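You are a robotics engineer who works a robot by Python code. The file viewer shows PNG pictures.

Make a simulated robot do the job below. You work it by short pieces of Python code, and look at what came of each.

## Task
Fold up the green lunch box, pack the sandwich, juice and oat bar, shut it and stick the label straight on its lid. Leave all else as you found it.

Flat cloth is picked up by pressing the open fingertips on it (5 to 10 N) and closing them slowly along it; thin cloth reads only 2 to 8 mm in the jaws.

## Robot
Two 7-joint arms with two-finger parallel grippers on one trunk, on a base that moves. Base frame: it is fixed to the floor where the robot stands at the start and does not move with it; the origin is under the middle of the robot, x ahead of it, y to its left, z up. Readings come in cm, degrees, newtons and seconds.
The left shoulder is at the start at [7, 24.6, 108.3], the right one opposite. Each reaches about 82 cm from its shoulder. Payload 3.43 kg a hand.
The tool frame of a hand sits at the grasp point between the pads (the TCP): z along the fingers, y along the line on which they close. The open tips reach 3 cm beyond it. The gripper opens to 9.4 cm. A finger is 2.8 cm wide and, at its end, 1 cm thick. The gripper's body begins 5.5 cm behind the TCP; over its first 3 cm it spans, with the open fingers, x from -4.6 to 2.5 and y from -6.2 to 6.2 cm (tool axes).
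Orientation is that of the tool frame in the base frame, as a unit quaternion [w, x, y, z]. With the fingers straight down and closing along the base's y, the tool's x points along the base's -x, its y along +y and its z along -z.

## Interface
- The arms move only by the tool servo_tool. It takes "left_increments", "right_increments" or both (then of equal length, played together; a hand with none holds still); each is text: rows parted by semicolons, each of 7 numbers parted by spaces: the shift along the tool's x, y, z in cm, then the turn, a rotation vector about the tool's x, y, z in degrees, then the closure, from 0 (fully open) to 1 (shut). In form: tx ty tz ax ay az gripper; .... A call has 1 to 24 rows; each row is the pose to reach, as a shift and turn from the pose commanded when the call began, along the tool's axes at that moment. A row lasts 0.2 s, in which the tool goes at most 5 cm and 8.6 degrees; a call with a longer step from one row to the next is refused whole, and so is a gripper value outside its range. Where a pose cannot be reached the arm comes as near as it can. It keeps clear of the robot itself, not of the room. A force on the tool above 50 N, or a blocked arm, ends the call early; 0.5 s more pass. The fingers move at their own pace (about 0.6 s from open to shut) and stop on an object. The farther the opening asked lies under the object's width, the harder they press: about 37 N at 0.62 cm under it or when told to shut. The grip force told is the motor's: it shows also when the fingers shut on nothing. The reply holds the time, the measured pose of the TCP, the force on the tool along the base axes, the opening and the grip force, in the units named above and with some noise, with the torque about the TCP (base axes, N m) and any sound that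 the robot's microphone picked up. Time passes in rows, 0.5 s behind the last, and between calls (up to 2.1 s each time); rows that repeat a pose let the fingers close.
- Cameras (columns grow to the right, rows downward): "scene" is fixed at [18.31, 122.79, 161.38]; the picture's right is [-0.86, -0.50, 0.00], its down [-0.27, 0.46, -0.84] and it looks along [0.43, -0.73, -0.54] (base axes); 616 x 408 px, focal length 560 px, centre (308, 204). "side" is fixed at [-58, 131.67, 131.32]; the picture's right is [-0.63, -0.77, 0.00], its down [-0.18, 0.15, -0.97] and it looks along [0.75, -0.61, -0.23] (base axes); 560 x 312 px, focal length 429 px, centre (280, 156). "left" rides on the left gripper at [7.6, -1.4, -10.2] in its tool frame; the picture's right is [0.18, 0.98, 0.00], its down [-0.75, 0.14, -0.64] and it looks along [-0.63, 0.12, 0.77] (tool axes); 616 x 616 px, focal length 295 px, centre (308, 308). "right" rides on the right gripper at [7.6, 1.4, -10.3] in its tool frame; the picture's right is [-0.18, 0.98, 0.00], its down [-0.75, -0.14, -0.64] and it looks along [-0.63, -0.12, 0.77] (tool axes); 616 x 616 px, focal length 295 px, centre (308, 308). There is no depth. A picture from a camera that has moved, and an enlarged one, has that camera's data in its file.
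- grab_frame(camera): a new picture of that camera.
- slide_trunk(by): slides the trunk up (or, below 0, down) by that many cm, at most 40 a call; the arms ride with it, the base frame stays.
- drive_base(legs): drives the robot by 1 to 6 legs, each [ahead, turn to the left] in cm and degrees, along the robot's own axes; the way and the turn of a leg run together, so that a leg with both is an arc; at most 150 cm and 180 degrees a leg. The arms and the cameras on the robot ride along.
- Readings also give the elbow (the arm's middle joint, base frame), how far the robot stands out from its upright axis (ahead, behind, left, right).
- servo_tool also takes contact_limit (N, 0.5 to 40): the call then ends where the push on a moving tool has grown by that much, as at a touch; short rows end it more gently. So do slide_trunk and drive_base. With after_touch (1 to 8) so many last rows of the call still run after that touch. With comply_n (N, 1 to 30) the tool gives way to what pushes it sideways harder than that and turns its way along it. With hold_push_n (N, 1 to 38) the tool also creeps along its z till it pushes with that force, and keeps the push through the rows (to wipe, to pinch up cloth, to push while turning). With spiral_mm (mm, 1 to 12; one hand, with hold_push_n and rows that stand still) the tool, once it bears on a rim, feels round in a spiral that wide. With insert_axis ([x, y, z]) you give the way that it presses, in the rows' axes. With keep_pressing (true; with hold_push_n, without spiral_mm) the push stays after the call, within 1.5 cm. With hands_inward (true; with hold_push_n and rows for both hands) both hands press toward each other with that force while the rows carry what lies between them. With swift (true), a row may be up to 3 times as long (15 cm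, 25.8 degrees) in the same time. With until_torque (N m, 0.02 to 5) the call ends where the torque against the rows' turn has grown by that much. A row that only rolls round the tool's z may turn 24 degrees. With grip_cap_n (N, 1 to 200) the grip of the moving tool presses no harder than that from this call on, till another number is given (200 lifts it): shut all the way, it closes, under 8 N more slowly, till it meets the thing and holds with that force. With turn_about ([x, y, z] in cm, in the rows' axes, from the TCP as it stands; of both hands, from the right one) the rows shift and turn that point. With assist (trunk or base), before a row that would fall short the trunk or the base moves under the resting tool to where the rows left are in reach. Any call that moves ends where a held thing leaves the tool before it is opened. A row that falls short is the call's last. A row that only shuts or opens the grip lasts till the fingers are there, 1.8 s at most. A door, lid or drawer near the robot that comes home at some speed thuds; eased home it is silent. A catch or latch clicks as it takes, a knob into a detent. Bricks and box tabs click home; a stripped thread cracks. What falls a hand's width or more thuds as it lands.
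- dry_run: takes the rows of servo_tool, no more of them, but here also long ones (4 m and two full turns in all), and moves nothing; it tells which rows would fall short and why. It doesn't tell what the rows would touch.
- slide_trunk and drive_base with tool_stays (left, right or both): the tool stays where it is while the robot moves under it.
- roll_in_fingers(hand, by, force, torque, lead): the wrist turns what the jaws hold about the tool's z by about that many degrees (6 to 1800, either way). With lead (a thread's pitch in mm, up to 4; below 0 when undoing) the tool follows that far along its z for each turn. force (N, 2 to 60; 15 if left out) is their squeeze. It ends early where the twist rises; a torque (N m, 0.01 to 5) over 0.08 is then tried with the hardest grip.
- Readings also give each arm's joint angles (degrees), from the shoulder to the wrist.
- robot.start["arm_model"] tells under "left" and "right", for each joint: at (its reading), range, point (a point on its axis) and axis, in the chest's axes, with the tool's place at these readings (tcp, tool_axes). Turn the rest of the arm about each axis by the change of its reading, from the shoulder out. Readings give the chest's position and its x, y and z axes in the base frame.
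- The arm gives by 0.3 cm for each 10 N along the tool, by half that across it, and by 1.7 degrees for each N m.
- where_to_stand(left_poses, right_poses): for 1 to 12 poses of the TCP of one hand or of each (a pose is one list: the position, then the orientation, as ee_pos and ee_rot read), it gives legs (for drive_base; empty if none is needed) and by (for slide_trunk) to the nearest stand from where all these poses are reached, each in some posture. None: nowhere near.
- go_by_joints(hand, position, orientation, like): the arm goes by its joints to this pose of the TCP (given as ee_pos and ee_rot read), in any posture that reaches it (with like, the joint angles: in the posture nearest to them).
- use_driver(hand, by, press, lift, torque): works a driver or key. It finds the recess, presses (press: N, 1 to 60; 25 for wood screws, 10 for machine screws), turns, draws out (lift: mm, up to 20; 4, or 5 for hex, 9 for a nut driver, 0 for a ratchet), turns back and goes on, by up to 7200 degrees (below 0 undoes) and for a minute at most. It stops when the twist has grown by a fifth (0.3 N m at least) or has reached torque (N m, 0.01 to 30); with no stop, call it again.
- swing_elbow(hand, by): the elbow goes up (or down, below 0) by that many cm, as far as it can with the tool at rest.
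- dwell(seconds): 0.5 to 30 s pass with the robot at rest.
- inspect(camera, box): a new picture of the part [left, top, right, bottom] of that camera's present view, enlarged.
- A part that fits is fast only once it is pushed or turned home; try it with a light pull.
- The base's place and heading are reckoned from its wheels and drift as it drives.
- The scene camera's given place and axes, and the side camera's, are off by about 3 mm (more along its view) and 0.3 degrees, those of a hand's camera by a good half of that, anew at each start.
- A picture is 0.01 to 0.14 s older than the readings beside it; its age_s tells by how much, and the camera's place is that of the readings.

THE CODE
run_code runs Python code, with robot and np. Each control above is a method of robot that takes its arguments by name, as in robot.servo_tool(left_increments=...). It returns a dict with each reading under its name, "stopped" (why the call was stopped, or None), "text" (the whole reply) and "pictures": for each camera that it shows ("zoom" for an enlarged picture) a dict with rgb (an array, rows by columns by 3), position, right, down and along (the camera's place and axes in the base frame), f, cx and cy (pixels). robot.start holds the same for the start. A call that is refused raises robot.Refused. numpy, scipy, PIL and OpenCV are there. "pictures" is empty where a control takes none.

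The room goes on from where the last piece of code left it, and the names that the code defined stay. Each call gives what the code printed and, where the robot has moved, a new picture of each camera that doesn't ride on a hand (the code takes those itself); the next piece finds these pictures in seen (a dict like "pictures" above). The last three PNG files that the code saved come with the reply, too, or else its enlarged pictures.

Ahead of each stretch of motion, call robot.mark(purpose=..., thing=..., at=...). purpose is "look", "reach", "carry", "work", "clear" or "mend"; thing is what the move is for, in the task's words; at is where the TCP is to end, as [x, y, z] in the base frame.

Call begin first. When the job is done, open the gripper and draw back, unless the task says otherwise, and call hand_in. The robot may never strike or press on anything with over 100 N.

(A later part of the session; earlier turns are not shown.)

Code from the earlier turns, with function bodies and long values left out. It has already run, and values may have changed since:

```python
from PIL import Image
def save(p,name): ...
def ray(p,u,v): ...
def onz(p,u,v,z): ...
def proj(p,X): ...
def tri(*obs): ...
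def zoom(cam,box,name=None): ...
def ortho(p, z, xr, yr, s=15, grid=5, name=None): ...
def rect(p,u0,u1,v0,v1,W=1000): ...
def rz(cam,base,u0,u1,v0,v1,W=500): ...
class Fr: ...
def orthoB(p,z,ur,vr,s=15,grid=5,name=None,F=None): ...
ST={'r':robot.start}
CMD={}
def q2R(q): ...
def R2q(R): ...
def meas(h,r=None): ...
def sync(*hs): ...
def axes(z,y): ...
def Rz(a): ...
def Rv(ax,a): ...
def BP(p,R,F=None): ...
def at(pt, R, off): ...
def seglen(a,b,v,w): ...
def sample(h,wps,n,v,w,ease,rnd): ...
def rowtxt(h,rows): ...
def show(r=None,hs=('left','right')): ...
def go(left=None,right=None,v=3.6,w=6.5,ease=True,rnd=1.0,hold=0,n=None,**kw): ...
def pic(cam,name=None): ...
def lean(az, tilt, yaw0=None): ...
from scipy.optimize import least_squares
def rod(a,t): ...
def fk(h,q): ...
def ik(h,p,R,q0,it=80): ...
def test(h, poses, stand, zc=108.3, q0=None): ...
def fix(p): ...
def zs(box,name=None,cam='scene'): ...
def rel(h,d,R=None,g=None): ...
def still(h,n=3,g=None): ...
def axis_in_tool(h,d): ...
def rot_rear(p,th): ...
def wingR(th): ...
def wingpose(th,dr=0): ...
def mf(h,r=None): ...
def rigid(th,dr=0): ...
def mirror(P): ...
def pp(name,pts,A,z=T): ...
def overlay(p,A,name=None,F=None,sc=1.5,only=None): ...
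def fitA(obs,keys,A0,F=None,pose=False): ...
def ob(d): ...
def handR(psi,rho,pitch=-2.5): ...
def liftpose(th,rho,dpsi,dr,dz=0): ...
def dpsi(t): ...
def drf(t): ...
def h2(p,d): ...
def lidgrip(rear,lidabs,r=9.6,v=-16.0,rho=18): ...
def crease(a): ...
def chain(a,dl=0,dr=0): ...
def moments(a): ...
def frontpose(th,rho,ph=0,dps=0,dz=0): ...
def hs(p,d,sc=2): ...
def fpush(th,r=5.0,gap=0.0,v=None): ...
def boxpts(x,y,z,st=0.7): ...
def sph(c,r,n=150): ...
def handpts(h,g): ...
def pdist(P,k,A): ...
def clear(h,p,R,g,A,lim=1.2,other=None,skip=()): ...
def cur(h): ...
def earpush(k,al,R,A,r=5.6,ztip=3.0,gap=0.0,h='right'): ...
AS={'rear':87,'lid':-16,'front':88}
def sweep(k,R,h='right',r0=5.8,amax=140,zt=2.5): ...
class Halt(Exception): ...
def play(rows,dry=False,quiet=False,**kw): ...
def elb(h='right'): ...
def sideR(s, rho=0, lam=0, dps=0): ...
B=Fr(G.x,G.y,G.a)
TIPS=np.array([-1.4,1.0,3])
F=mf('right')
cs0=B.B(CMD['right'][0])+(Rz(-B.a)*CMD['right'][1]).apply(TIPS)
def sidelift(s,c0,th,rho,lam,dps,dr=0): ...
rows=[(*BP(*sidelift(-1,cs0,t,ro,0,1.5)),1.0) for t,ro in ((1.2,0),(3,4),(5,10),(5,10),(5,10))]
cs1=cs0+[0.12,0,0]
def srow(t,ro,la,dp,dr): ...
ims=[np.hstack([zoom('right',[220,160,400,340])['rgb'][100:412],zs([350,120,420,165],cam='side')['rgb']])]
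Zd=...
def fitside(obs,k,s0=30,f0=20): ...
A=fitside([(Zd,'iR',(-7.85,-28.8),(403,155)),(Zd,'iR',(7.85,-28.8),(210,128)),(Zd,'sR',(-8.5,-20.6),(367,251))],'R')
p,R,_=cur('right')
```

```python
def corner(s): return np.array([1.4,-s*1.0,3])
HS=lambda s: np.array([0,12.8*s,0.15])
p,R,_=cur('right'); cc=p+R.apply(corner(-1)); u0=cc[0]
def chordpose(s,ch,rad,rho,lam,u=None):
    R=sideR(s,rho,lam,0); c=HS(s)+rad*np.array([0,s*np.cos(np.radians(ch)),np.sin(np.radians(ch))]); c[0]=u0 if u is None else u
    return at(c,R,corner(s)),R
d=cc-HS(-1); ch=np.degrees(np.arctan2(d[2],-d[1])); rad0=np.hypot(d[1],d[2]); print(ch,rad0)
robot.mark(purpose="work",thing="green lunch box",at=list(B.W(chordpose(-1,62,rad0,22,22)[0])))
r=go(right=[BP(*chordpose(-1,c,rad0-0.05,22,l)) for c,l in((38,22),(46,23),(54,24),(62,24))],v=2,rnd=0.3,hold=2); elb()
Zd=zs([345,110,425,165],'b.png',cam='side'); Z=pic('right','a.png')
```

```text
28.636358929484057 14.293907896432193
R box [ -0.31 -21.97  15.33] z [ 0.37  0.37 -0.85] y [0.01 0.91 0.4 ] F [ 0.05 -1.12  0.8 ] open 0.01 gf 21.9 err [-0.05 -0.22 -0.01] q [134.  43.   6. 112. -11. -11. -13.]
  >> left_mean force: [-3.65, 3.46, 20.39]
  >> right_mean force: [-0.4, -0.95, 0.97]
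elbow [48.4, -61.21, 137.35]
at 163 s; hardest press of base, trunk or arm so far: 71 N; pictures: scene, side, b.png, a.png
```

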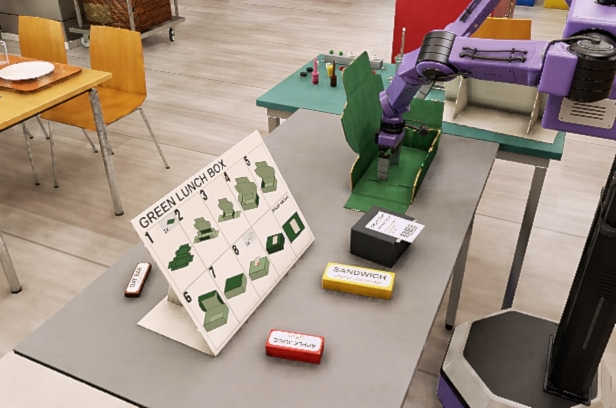

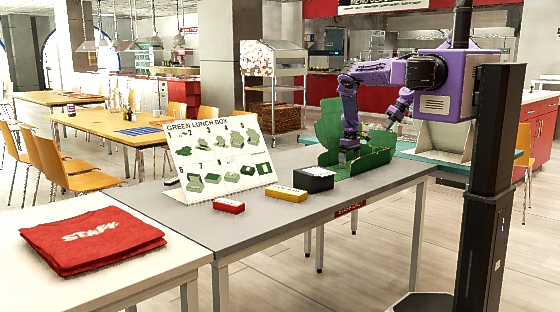

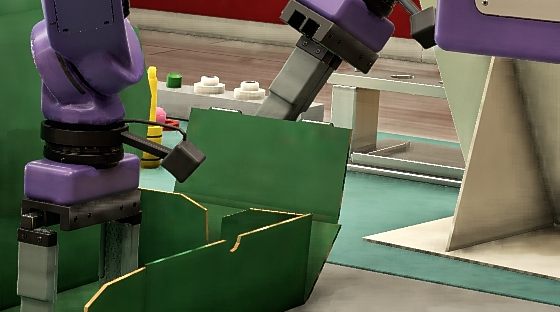

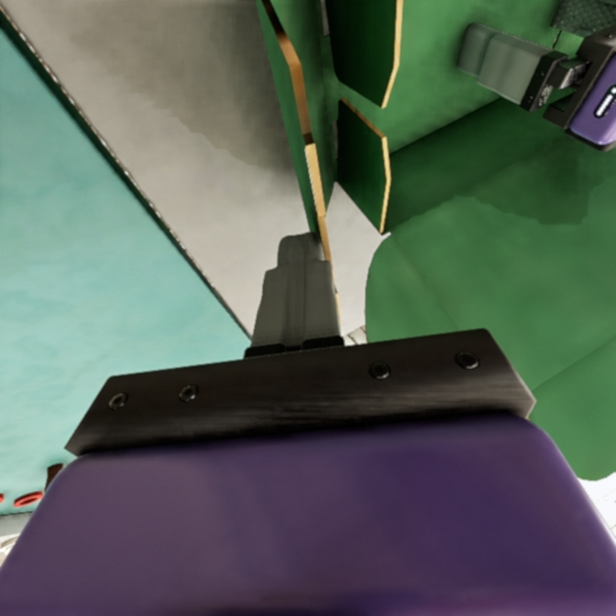

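```python
A=fitside([(Zd,'iR',(-7.85,-28.8),(351,130)),(Zd,'iR',(7.85,-28.8),(190,110)),(Zd,'sR',(-8.5,-20.6),(341,225)),(Z,'iR',(-7.85,-28.8),(298,64))],'R',50,25)
overlay(Z,A,'a.png')
def sideA(k,w,f): return {**AS,'s'+k:w,'t'+k:f/2,'i'+k:f/2}
def rollpose(s,w,f,d,rho,lam,op,u=-0.3,gap=0.0,push=0.0):
    k='L' if s>0 else 'R'; A=sideA(k,w,f); R=sideR(s,rho,lam,0)
    c=pp('i'+k,[(u,s*(21.25+d))],A,z=-gap)[0]; n=c-pp('i'+k,[(u,s*(21.25+d))],A,z=1-gap)[0]
    cs=[np.array([x,-s*(op/2+y),3]) for x in(-1.4,1.4) for y in(0,0.85)]
    w_=[R.apply(q)@n for q in cs]; q=cs[int(np.argmin(w_))]
    p=at(c,R,q); p[0]=u; p[1]+=-s*push
    return p,R,1-op/9.4
plan=[(70,26,6.3,20,22,0),(90,26,6.2,18,20,0),(91,45,5.8,16,18,1.5),(91,65,5.4,14,13,4.5),(91,85,5.2,12,6,6.8),(90,105,5.2,12,2,6.6),(90,125,5.3,12,0,5.5),(90,145,5.5,12,0,4.0),(90,162,5.7,12,0,2.6),(90,178,5.8,12,0,1.1)]
for x in plan:
    p,R,g=rollpose(-1,*x); o=p+R.apply([1.4,-x[-1]/2,3]); print(x,p,'outer tip',o,clear('right',p,R,g,sideA('R',*x[:2]),other=cur('left')))
```

```text
wall 51.3 fold 21.4 [ 0.3 -1.   1.  -2.5 -3.  -1.5 -1.5 -4.7]
(70, 26, 6.3, 20, 22, 0) [ -0.3  -17.06  17.15] outer tip [ -0.59 -15.83  14.09] fing-iR -0.1, hands 13.9
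(90, 26, 6.2, 18, 20, 0) [ -0.3  -11.99  17.02] outer tip [ -0.7  -10.87  13.93] fing-iR -0.1, hands 8.7
(91, 45, 5.8, 16, 18, 1.5) [ -0.3  -10.87  15.3 ] outer tip [ -0.82 -10.57  11.96] fing-iR -0.1, hands 7.0
(91, 65, 5.4, 14, 13, 4.5) [ -0.3  -11.18  13.29] outer tip [ -0.93 -12.65   9.62] fing-tR 1.0, fing-iR -0.0, hands 6.8
(91, 85, 5.2, 12, 6, 6.8) [ -0.3  -10.76  11.79] outer tip [ -1.05 -13.8    8.22] fing-sR 1.0, fing-tR 1.0, fing-iR 0.0, hands 5.8
(90, 105, 5.2, 12, 2, 6.6) [ -0.3  -10.63  10.25] outer tip [ -1.05 -13.82   6.91] fing-efR 1.1, fing-sR 0.9, fing-tR 0.9, fing-iR -0.0, hands 5.5
(90, 125, 5.3, 12, 0, 5.5) [ -0.3  -10.55   8.56] outer tip [ -1.05 -13.3    5.33] fing-efR 0.6, fing-erR 0.6, fing-sR 0.3, fing-tR 0.3, fing-iR -0.0, hands 4.9
(90, 145, 5.5, 12, 0, 4.0) [ -0.3  -10.9    6.95] outer tip [ -1.05 -12.9    3.73] fing-efR 0.2, fing-erR 0.2, fing-sR -0.0, fing-tR -0.0, fing-iR 0.0, hands 4.7
(90, 162, 5.7, 12, 0, 2.6) [ -0.3  -11.55   5.9 ] outer tip [ -1.05 -12.85   2.68] fing-efR 0.2, fing-erR 0.2, fing-sR -0.1, fing-tR -0.1, fing-iR 0.0, hands 5.2
(90, 178, 5.8, 12, 0, 1.1) [ -0.3  -12.35   5.4 ] outer tip [ -1.05 -12.9    2.17] fing-efR 0.2, fing-erR 0.2, fing-sR -0.1, fing-tR -0.1, fing-iR -0.0, hands 6.0
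at 163 s; hardest press of base, trunk or arm so far: 71 N; pictures: a.png
```

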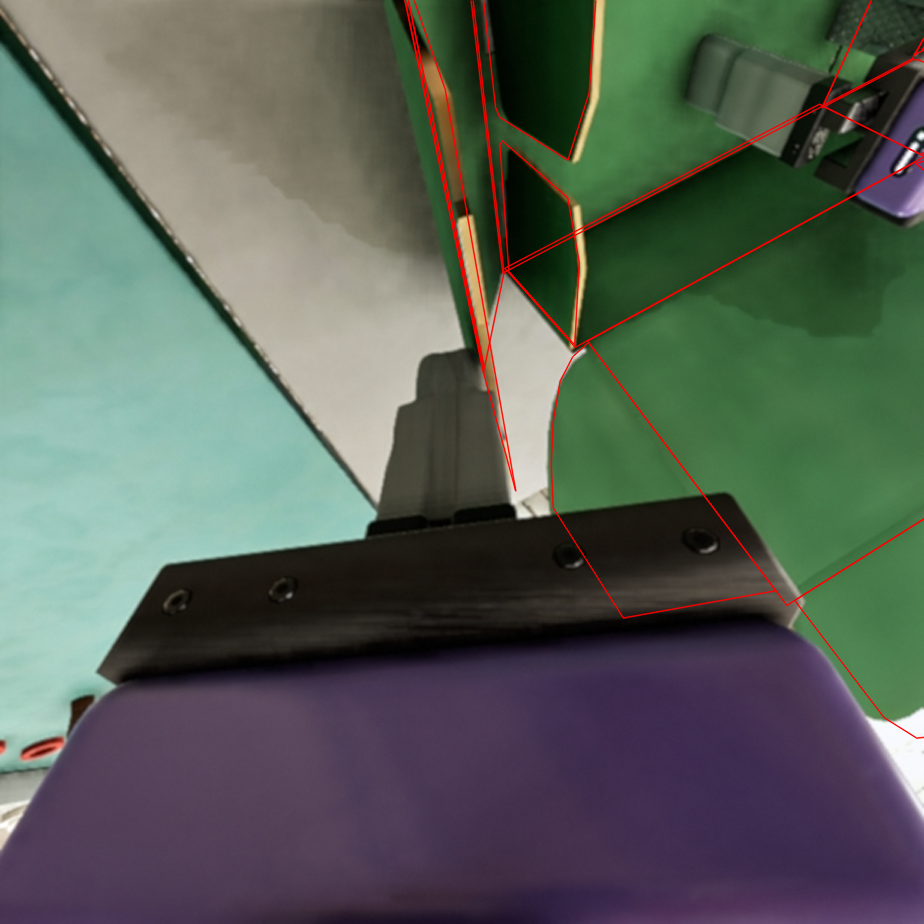

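```python
def rp(s,x,**k):
    p,R,g=rollpose(s,*x,**k); return (*BP(p,R),g)
robot.mark(purpose="work",thing="green lunch box",at=list(rp(-1,plan[3])[0]))
r=go(right=[rp(-1,x,push=0.15) for x in [(62,22,6.3,21,23,0),(76,22,6.3,20,22,0),(90,24,6.2,18,20,0),(91,45,5.8,16,18,1.5),(91,65,5.4,14,13,4.5)]],v=1.8,w=4,rnd=0.3,hold=2); elb()
A=sideA('R',91,65)
Zd=zs([335,110,415,165],cam='side'); overlay(Zd,A,'b.png',sc=2); Z=pic('right'); overlay(Z,A,'a.png');
```

```text
R box [ -0.23 -11.05  13.32] z [ 0.24  0.22 -0.95] y [0.   0.97 0.23] F [0.9  0.68 3.7 ] open 4.57 gf 0.4 err [ 0.07 -0.01  0.03] q [130.   9.  11. 111.  -1.  -7.   2.]
  >> left_mean force: [-3.18, 2.4, 19.78]
  >> right_mean force: [0.25, 0.7, 3.03]
elbow [53.72, -44.93, 141.0]
at 165 s; hardest press of base, trunk or arm so far: 71 N; pictures: scene, side, b.png, a.png
```

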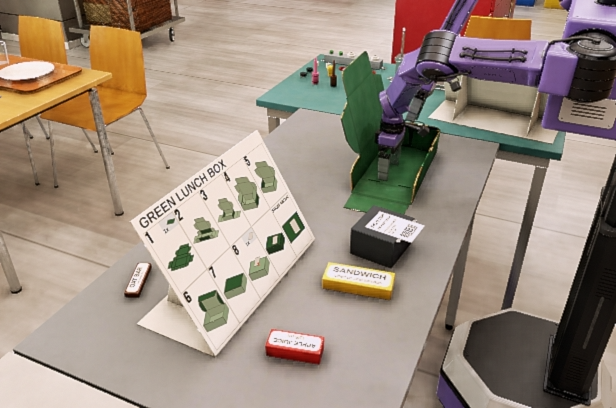

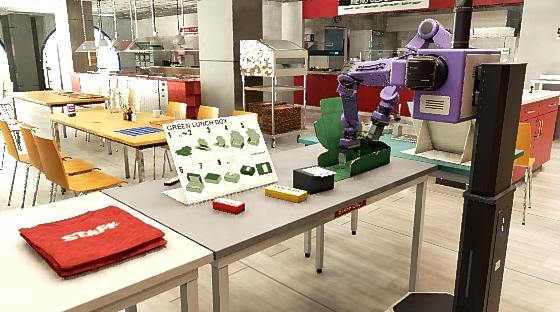

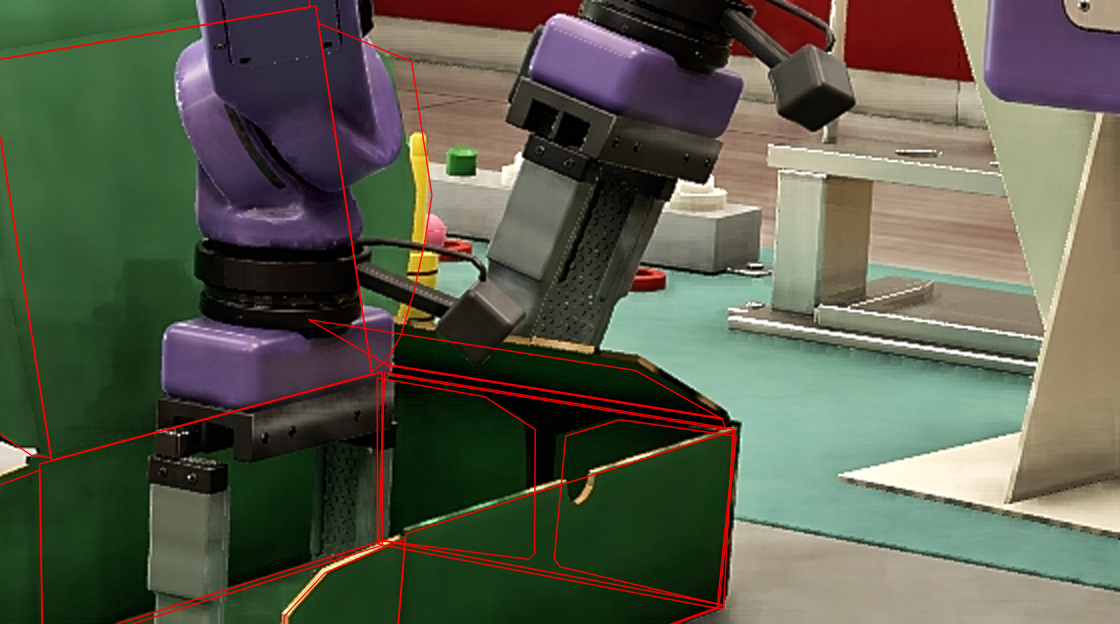

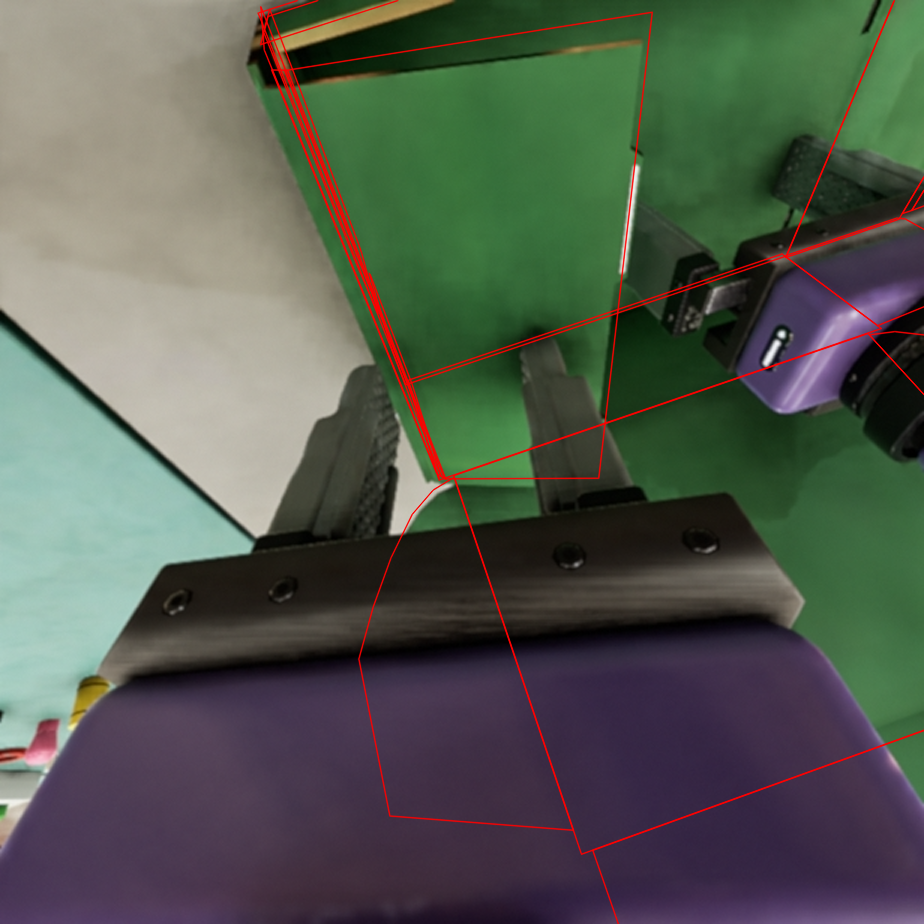

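```python
robot.mark(purpose="work",thing="green lunch box",at=list(rp(-1,(90,125,5.7,12,0,6.0))[0]))
r=go(right=[rp(-1,x,push=0.1) for x in [(91,78,5.5,13,8,7.2),(91,92,5.6,12,4,7.9),(90,108,5.7,12,1,7.3),(90,125,5.7,12,0,6.0)]],v=1.2,w=3,rnd=0.3,hold=2); elb()
A=sideA('R',90,125)
Zd=zs([335,120,415,175],cam='side'); overlay(Zd,A,'b.png',sc=2); Z=pic('right'); overlay(Z,A,'a.png');
```

```text
R box [ -0.34 -10.39   8.38] z [ 0.2   0.   -0.98] y [0. 1. 0.] F [-0.88  0.22  1.4 ] open 6.04 gf 0.2 err [-0.04 -0.02  0.05] q [123. -12.   5. 104.   4.  -8.  11.]
  >> left_mean force: [-3.67, 2.58, 20.28]
  >> right_mean force: [0.69, 0.61, 2.08]
elbow [54.02, -34.43, 137.67]
at 167 s; hardest press of base, trunk or arm so far: 71 N; pictures: scene, side, b.png, a.png
```

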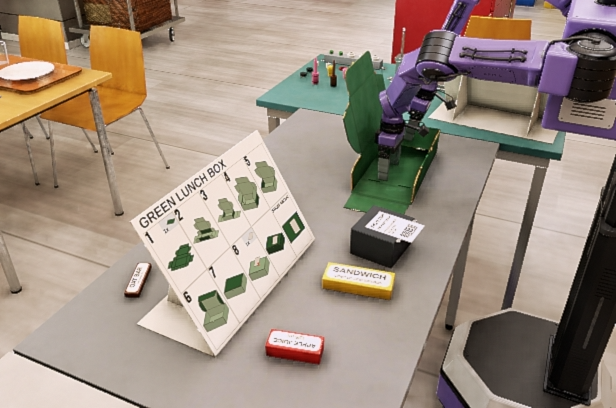

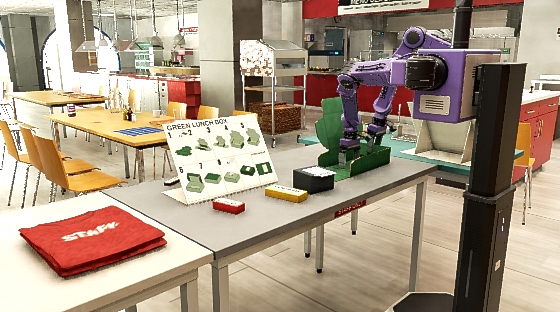

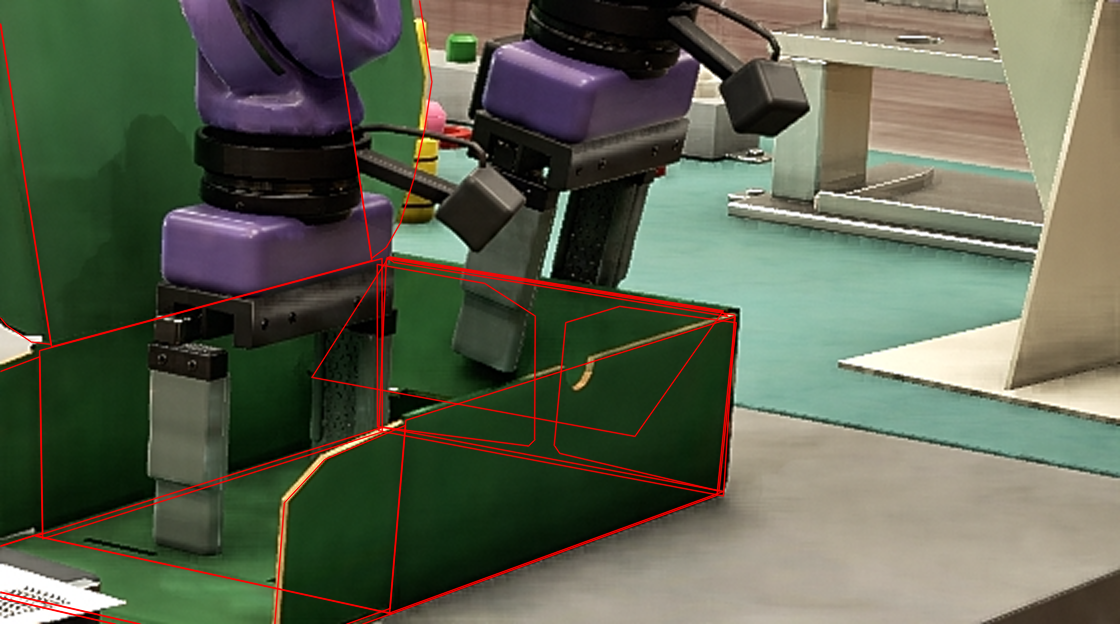

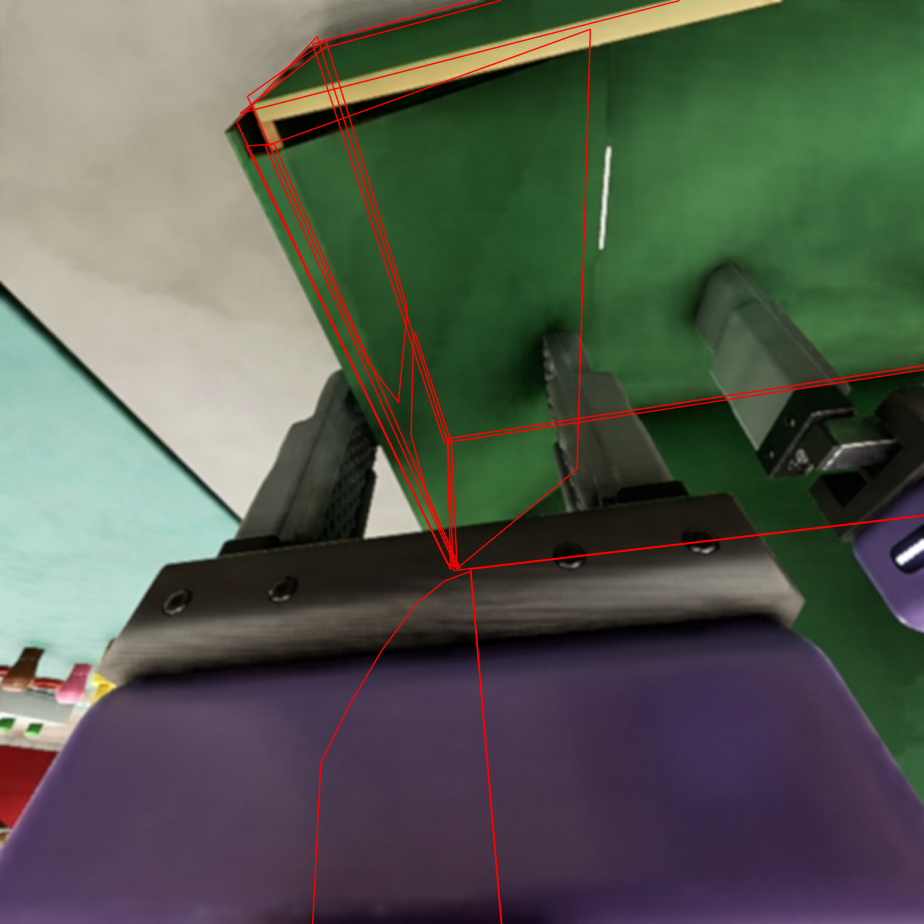

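```python
robot.mark(purpose="work",thing="green lunch box",at=list(rp(-1,(90,178,5.9,10,0,1.1))[0]))
wp=[rp(-1,x,push=-0.05) for x in [(90,145,5.7,11,0,4.25),(90,162,5.8,10,0,2.7),(90,172,5.9,10,0,1.75),(90,178,5.9,10,0,1.1)]]
r=go(right=wp,v=0.9,w=3,rnd=0.3,hold=2); print(r['text'])
A=sideA('R',90,180)
Zc=zs([380,110,480,190]); overlay(Zc,A,'b.png',sc=2); Z=pic('right','a.png');
```

```text
R box [ -0.26 -12.15   5.68] z [ 0.17  0.01 -0.99] y [0.   1.   0.01] F [ 1.11 12.57  6.6 ] open 2.91 gf 6.8 err [0.04 0.24 0.41] q [117.  -8.   4. 100.   2.  -8.   9.]
  >> left_mean force: [-0.53, -3.12, 19.23]
  >> right_mean force: [-0.82, 10.61, 6.75]
time: 169.0
left_ee_pos: [71.0, -14.56, 83.24]
left_ee_rot: [0.002, -0.044, 0.999, 0.0]
left_force: [-0.5, -4.8, 20.4]
left_mean force: [-0.53, -3.12, 19.23]
left_still pressing with: 20
left_moment: [0.17, 0.15, -0.03]
left_opening: 9.32
left_finger_force: 0.2
left_joint angles: [90.6, -2.1, 44.9, 67.0, -52.5, -58.0, 76.3]
left_elbow: [53.82, 5.24, 123.04]
right_ee_pos: [70.67, -32.58, 85.68]
right_ee_rot: [0.085, -0.065, 0.994, 0.013]
right_force: [-0.6, 12.6, 6.6]
right_mean force: [-0.82, 10.61, 6.75]
right_moment: [0.52, 0.06, -0.12]
right_opening: 2.91
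right_finger_force: 6.8
right_joint angles: [117.4, -8.5, 4.2, 100.4, 2.3, -8.0, 8.8]
right_elbow: [55.58, -36.16, 135.24]
right joints allow a turn about the tool's z of: [140.0, -250.0]
trunk travel left (down, up): [-82.8, 1.2]
robot x, y, heading: [20.23, -19.34, 5.1]
stands out: [56.4, 27.2, 31.3, 30.9]
chest position: [19.94, -19.15, 124.8]
chest axes: [[0.9961, 0.0877, 0.0026], [-0.0877, 0.9961, -0.0014], [-0.0027, 0.0012, 1.0]]
hardest press of base, trunk or arm so far: 71 N
stops so far: 2
at 170 s; hardest press of base, trunk or arm so far: 71 N; pictures: scene, side, b.png, a.png
```

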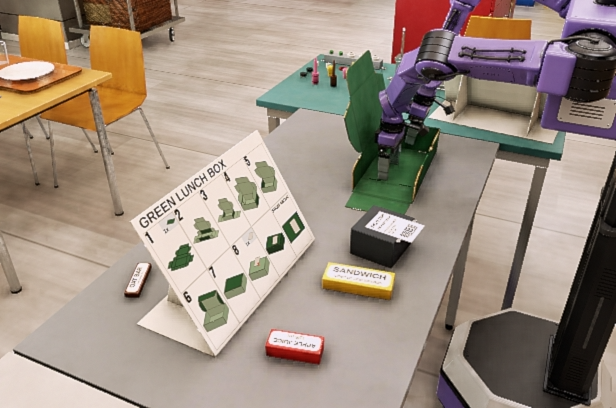

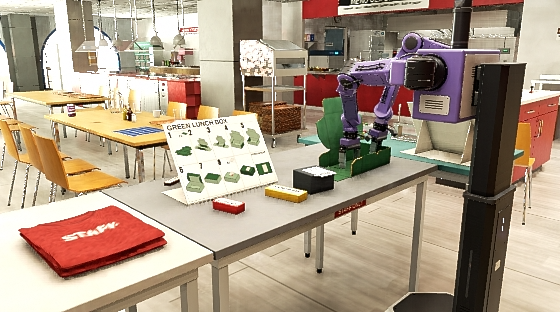

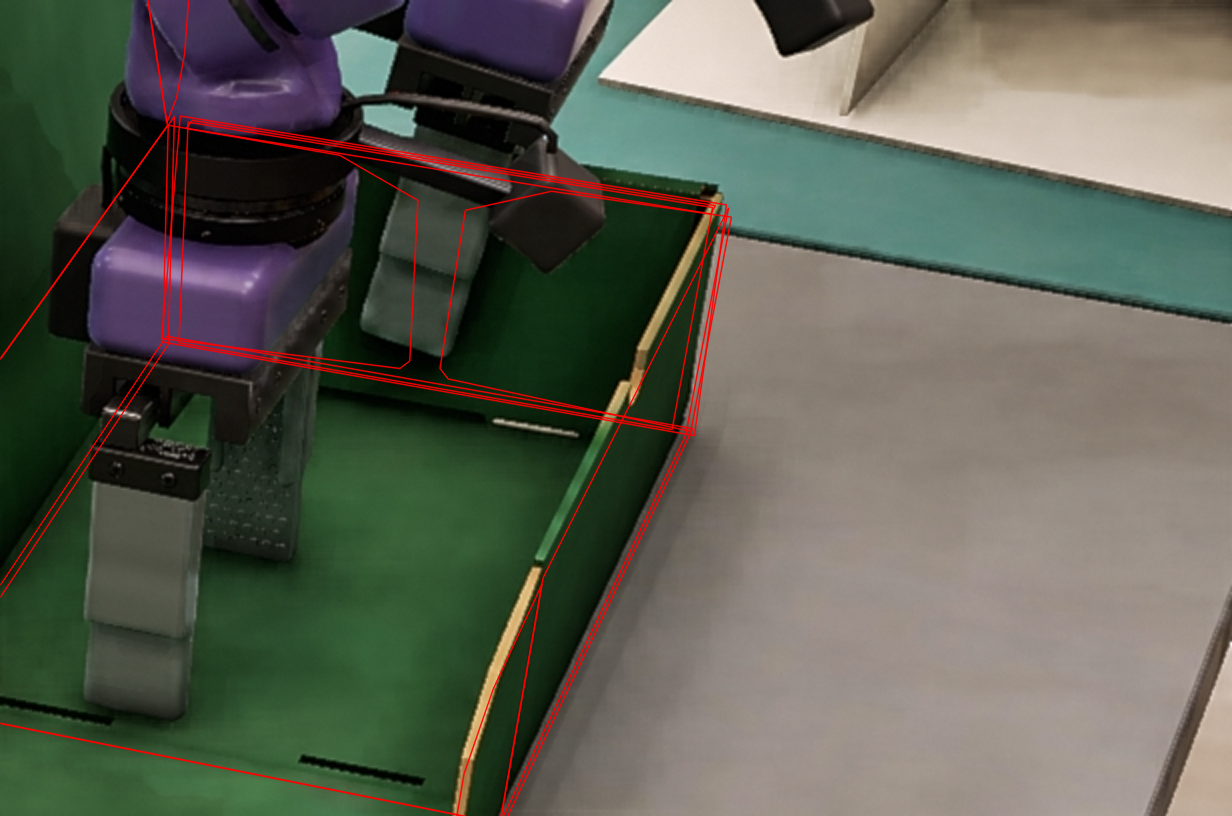

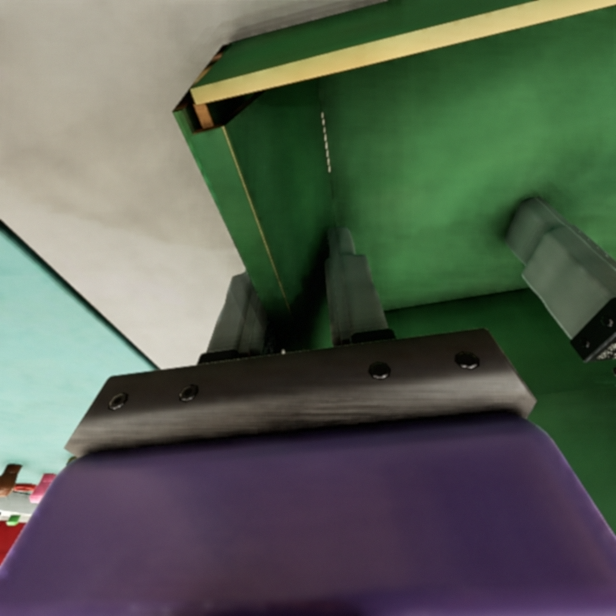

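```python
ims=[zoom('right',[160,30,400,270])['rgb']]
robot.mark(purpose="work",thing="green lunch box",at=list(rel('right',[0,0.1,0.8])[0]))
r=go(right=[rel('right',[0,0.1,0.8],g=1.0)],n=4,ease=False,hold=3)
ims.append(zoom('right',[160,30,400,270])['rgb'])
Image.fromarray(np.hstack(ims).astype(np.uint8)).save('a.png'); zs([390,130,450,175],'b.png');
```

```text
R box [ -0.17 -12.09   6.23] z [ 0.17  0.02 -0.98] y [0.01 1.   0.02] F [-0.53 -5.38 -2.4 ] open 2.39 gf 13.2 err [0.13 0.2  0.16] q [119.  -8.   5. 101.   2.  -8.   9.]
  >> left_mean force: [-2.0, 3.2, 8.16]
  >> right_mean force: [1.29, -3.35, -2.69]
at 171 s; hardest press of base, trunk or arm so far: 71 N; pictures: scene, side, a.png, b.png
```

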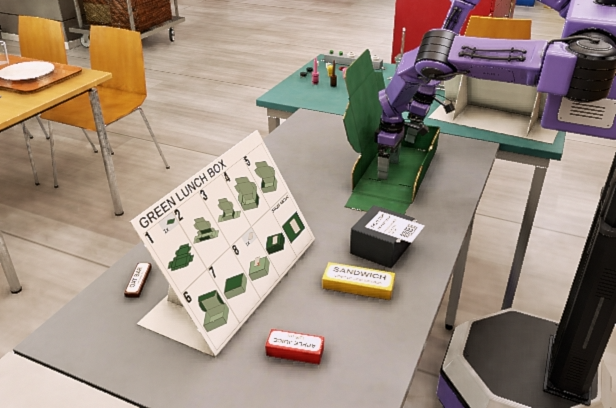

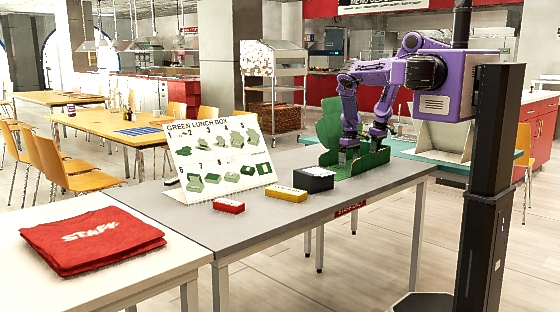

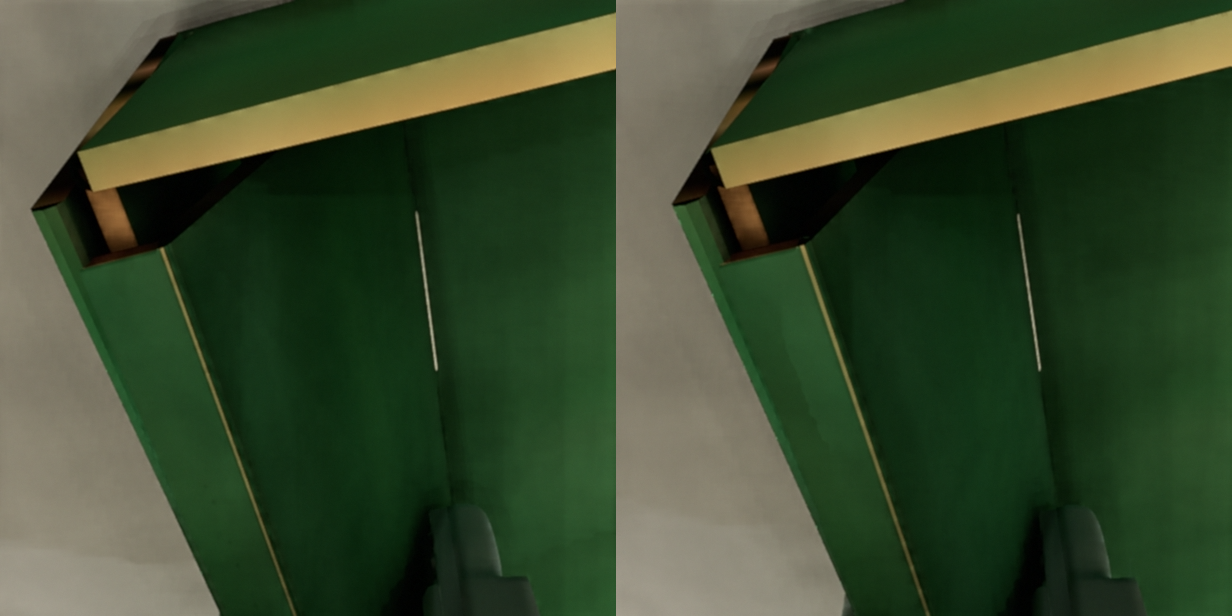

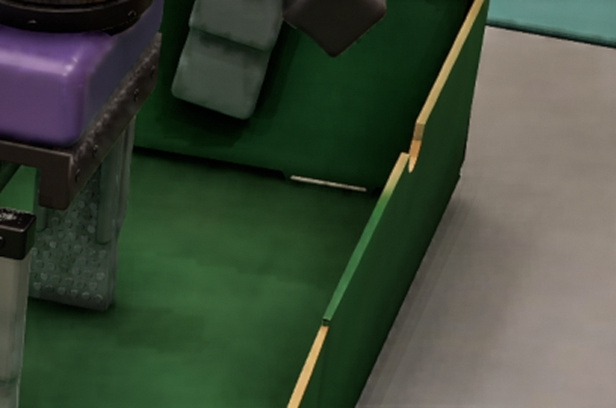

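```python
print(ST['r']['text'])
Zc=zs([380,110,480,190]); Z=pic('right')
obs=hs(Zc,[('base',(2.8,12.15),(111,722)),('base',(-2.8,12.15),(300,758)),('base',(-6.2,12.15),(423,782))])
Zs=zs([390,130,450,175]); Zr=zoom('right',[160,30,400,270])
print(B.B(tri((Zs,291,178),(Zr,423,369))[0]),B.B(tri((Zs,366,189),(Zr,403,214))[0]))
print('top corners',B.B(onz(Zr,58,205,88.0)),B.B(onz(Zr,187,245,88.2)),B.B(onz(Zr,106,264,88.2)),B.B(onz(Zr,97,150,87.9)))
Zc=zs([330,110,480,220]); overlay(Zc,sideA('R',90,165),'a.png',sc=2); overlay(Zr,sideA('R',90,165),'b.png',sc=2);
```

```text
time: 171.1
left_ee_pos: [71.01, -14.56, 83.48]
left_ee_rot: [0.0, -0.043, 0.999, -0.005]
left_force: [-2.0, 3.7, 8.0]
left_mean force: [-2.0, 3.2, 8.16]
left_moment: [-0.37, 0.03, -0.08]
left_opening: 9.35
left_finger_force: 0.0
left_joint angles: [91.2, -1.4, 45.1, 68.0, -52.4, -57.5, 75.7]
left_elbow: [53.95, 5.53, 123.07]
right_ee_pos: [70.76, -32.51, 86.23]
right_ee_rot: [0.085, -0.064, 0.994, 0.017]
right_force: [0.2, -5.4, -2.4]
right_mean force: [1.29, -3.35, -2.69]
right_moment: [0.38, -0.07, -0.08]
right_opening: 2.39
right_finger_force: 13.2
right_joint angles: [118.8, -8.0, 4.6, 101.3, 2.3, -8.5, 8.7]
right_elbow: [55.38, -36.5, 135.91]
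right joints allow a turn about the tool's z of: [140.0, -250.0]
trunk travel left (down, up): [-82.8, 1.2]
robot x, y, heading: [20.23, -19.34, 5.1]
stands out: [56.7, 27.2, 31.2, 30.9]
chest position: [20.18, -19.19, 124.86]
chest axes: [[0.9962, 0.0875, 0.0008], [-0.0875, 0.9962, 0.0003], [-0.0008, -0.0003, 1.0]]
hardest press of base, trunk or arm so far: 71 N
stops so far: 2
[ -2.72 -10.53   1.05] [ -5.33 -10.48   1.18]
top corners [ -7.99 -13.28   8.  ] [ -7.58 -12.37   8.2 ] [ -7.58 -13.05   8.2 ] [ -8.24 -12.86   7.9 ]
at 171 s; hardest press of base, trunk or arm so far: 71 N; pictures: a.png, b.png
```

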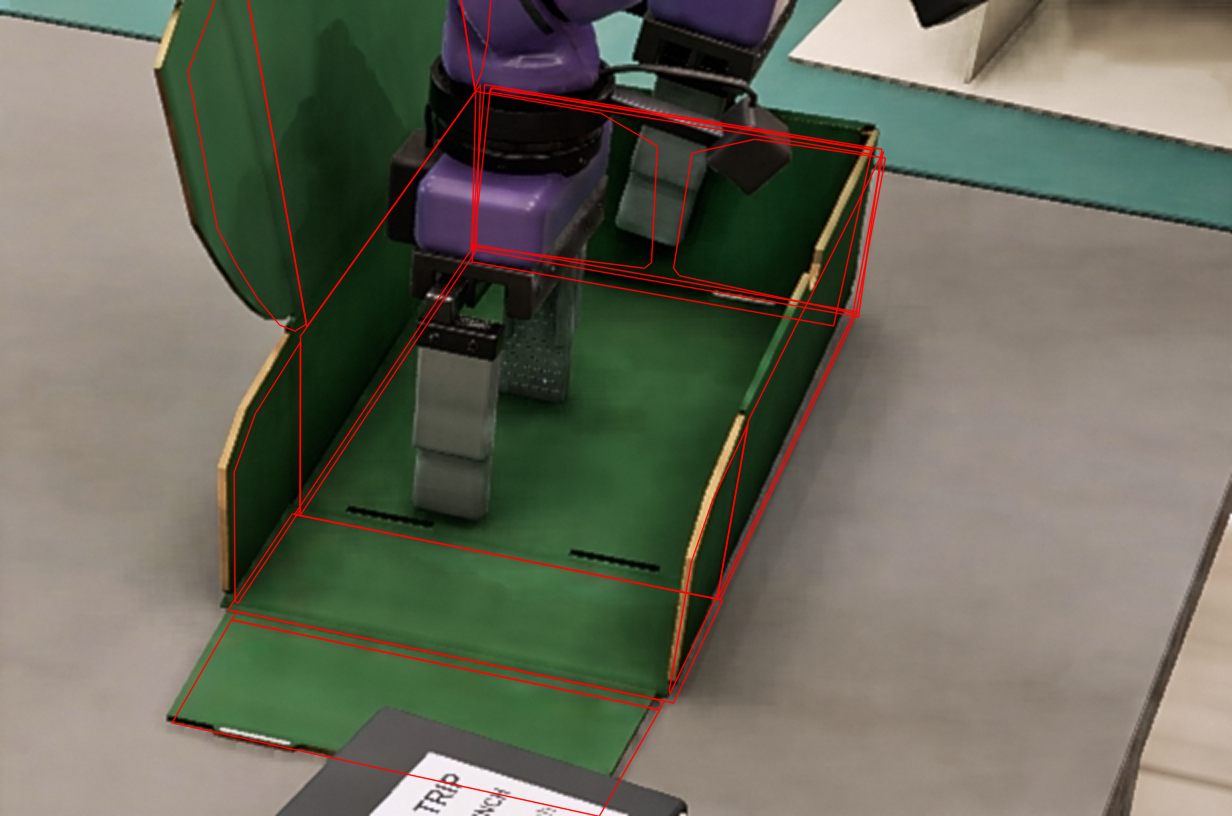

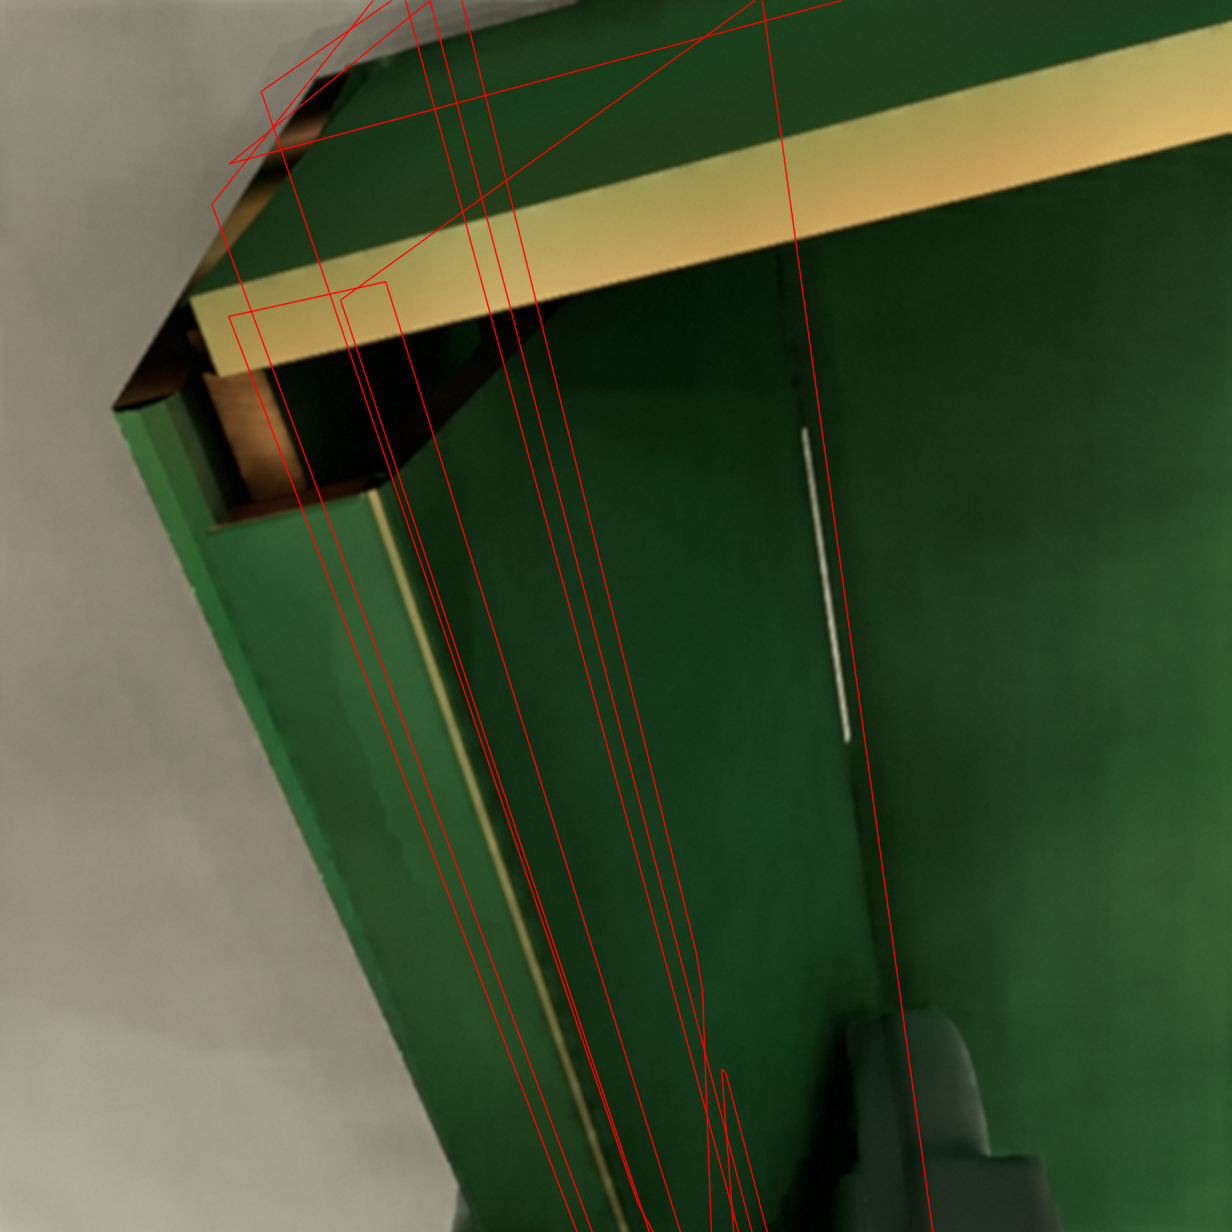

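```python
robot.mark(purpose="work",thing="green lunch box",at=list(rel('right',[0,-0.4,-0.45])[0]))
r=go(right=[rel('right',[0,-0.25,-0.45],g=1.0)],n=3,ease=False,hold=5,grip_cap_n=35); print(r['text'])
zoom('right',[160,30,400,270],'a.png'); zs([390,130,450,175],'b.png');
```

```text
R box [ -0.06 -12.23   5.91] z [ 0.17  0.05 -0.98] y [0.   1.   0.05] F [-1.   -1.38  0.8 ] open 1.98 gf 33.4 err [0.24 0.31 0.29] q [118.  -5.   5. 101.   1.  -8.   7.]
  >> left_mean force: [-0.85, 2.22, 5.3]
  >> right_mean force: [-0.56, -2.25, 2.3]
time: 172.8
left_ee_pos: [71.06, -14.69, 83.4]
left_ee_rot: [0.001, -0.044, 0.999, -0.003]
left_force: [-1.0, 2.7, 4.8]
left_mean force: [-0.85, 2.22, 5.3]
left_moment: [-0.24, 0.02, -0.06]
left_opening: 9.36
left_finger_force: 0.1
left_joint angles: [91.0, -1.6, 44.9, 67.6, -52.4, -57.6, 75.8]
left_elbow: [54.01, 5.54, 123.23]
right_ee_pos: [70.88, -32.63, 85.91]
right_ee_rot: [0.084, -0.064, 0.994, 0.031]
right_force: [-0.8, -1.5, 0.8]
right_mean force: [-0.56, -2.25, 2.3]
right_moment: [1.14, 0.28, 0.03]
right_opening: 1.98
right_finger_force: 33.4
right_joint angles: [118.0, -5.1, 5.3, 101.2, 1.3, -7.9, 7.1]
right_elbow: [55.96, -37.84, 135.56]
right joints allow a turn about the tool's z of: [140.0, -250.0]
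trunk travel left (down, up): [-82.8, 1.2]
robot x, y, heading: [20.23, -19.34, 5.1]
stands out: [56.7, 27.2, 31.2, 30.9]
chest position: [20.18, -19.18, 124.86]
chest axes: [[0.9962, 0.0875, 0.0007], [-0.0875, 0.9962, 0.0001], [-0.0007, -0.0002, 1.0]]
hardest press of base, trunk or arm so far: 71 N
stops so far: 2
at 173 s; hardest press of base, trunk or arm so far: 71 N; pictures: scene, side, a.png, b.png
```

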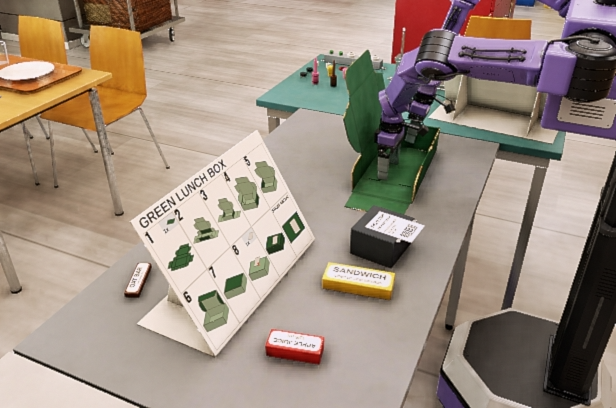

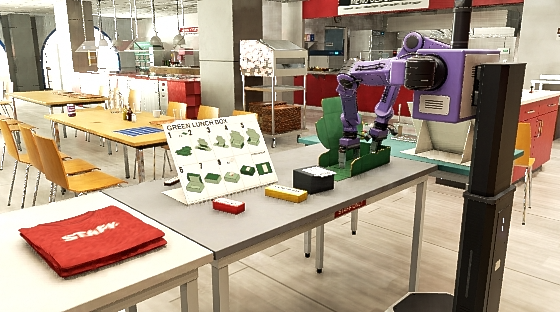

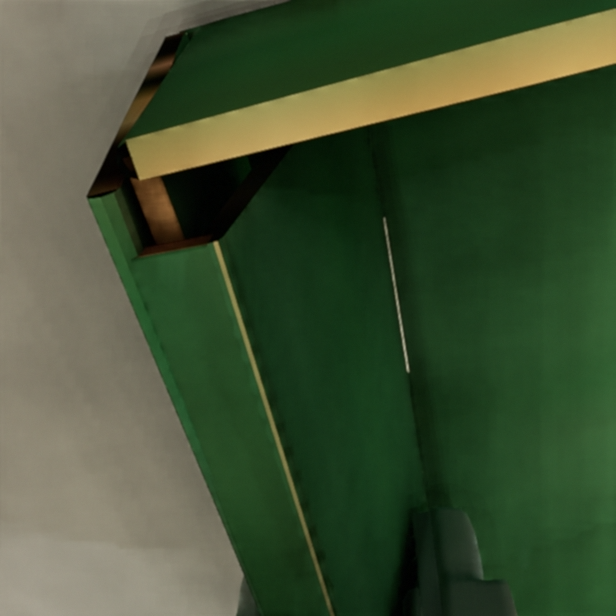

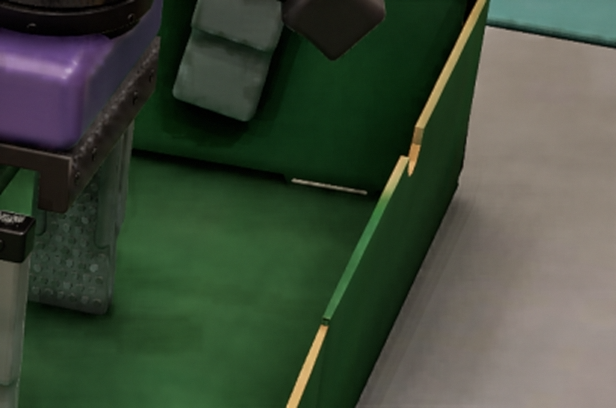

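```python
Zr=zoom('right',[175,30,275,140],'a.png'); Zs=zs([418,135,452,180],'b.png'); Zd=zs([372,138,398,172],'c.png',cam='side')
Zs2=zs([390,130,450,175]); Zr2=zoom('right',[160,30,400,270])
print(B.B(tri((Zs2,293,180),(Zr2,408,372))[0]),B.B(tri((Zs2,367,192),(Zr2,385,217))[0]))
```

```text
[ -2.71 -10.96   0.77] [ -5.3  -10.93   0.84]
at 173 s; hardest press of base, trunk or arm so far: 71 N; pictures: a.png, b.png, c.png
```

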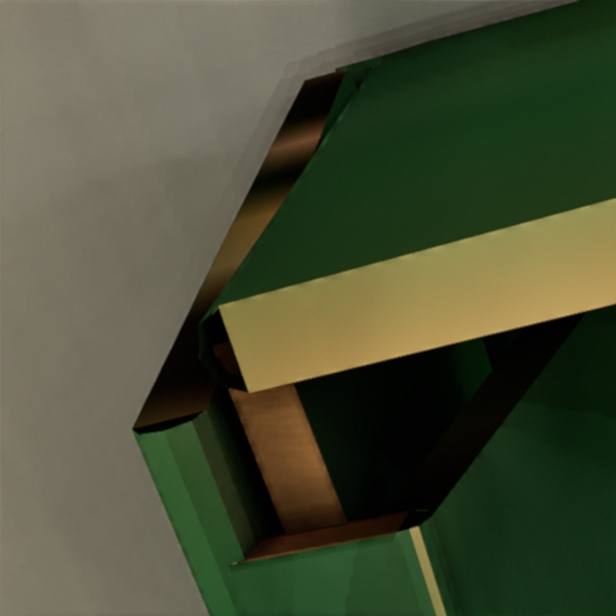

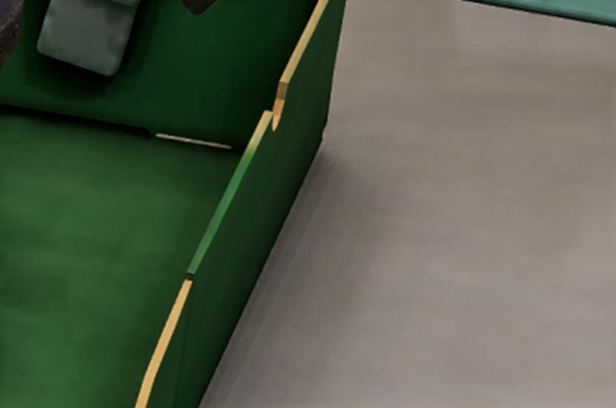

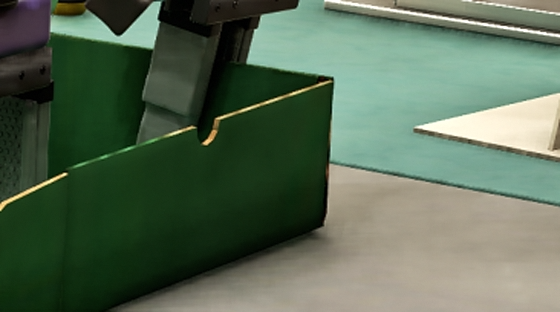

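```python
def twist(h,s,dl,d=(0,0,0),g=1.0,piv=(0,0,2.0)):
    p,R,_=cur(h); c=p+R.apply(piv); Q=Rv([1,0,0],-s*dl); return (*BP(c+Q.apply(p-c)+np.array(d,float),Q*R),g)
def rep(h): r=ST['r']; print('open',r[h+'_opening'],'gf',r[h+'_finger_force'],'M',r[h+'_moment'],'F',mf(h),'lean %.1f'%np.degrees(np.arcsin((Rz(-B.a)*meas(h)[1]).apply([0,0,1])[1])),[l for l in r['text'].split('\n') if 'lick' in l or 'ound' in l])
robot.mark(purpose="work",thing="green lunch box",at=list(rel('right',[0,-0.2,-0.1])[0]))
r=go(right=[twist('right',-1,4.5,(0,-0.1,-0.15))],n=4,ease=False,hold=3,quiet=True); rep('right')
zoom('right',[160,30,400,270],'a.png'); zs([390,130,450,175],'b.png');
```

```text
open 1.66 gf 37.9 M [-0.23, -0.23, -0.01] F [ 0.22 -1.79  0.67] lean 4.9 []
at 174 s; hardest press of base, trunk or arm so far: 71 N; pictures: scene, side, a.png, b.png
```

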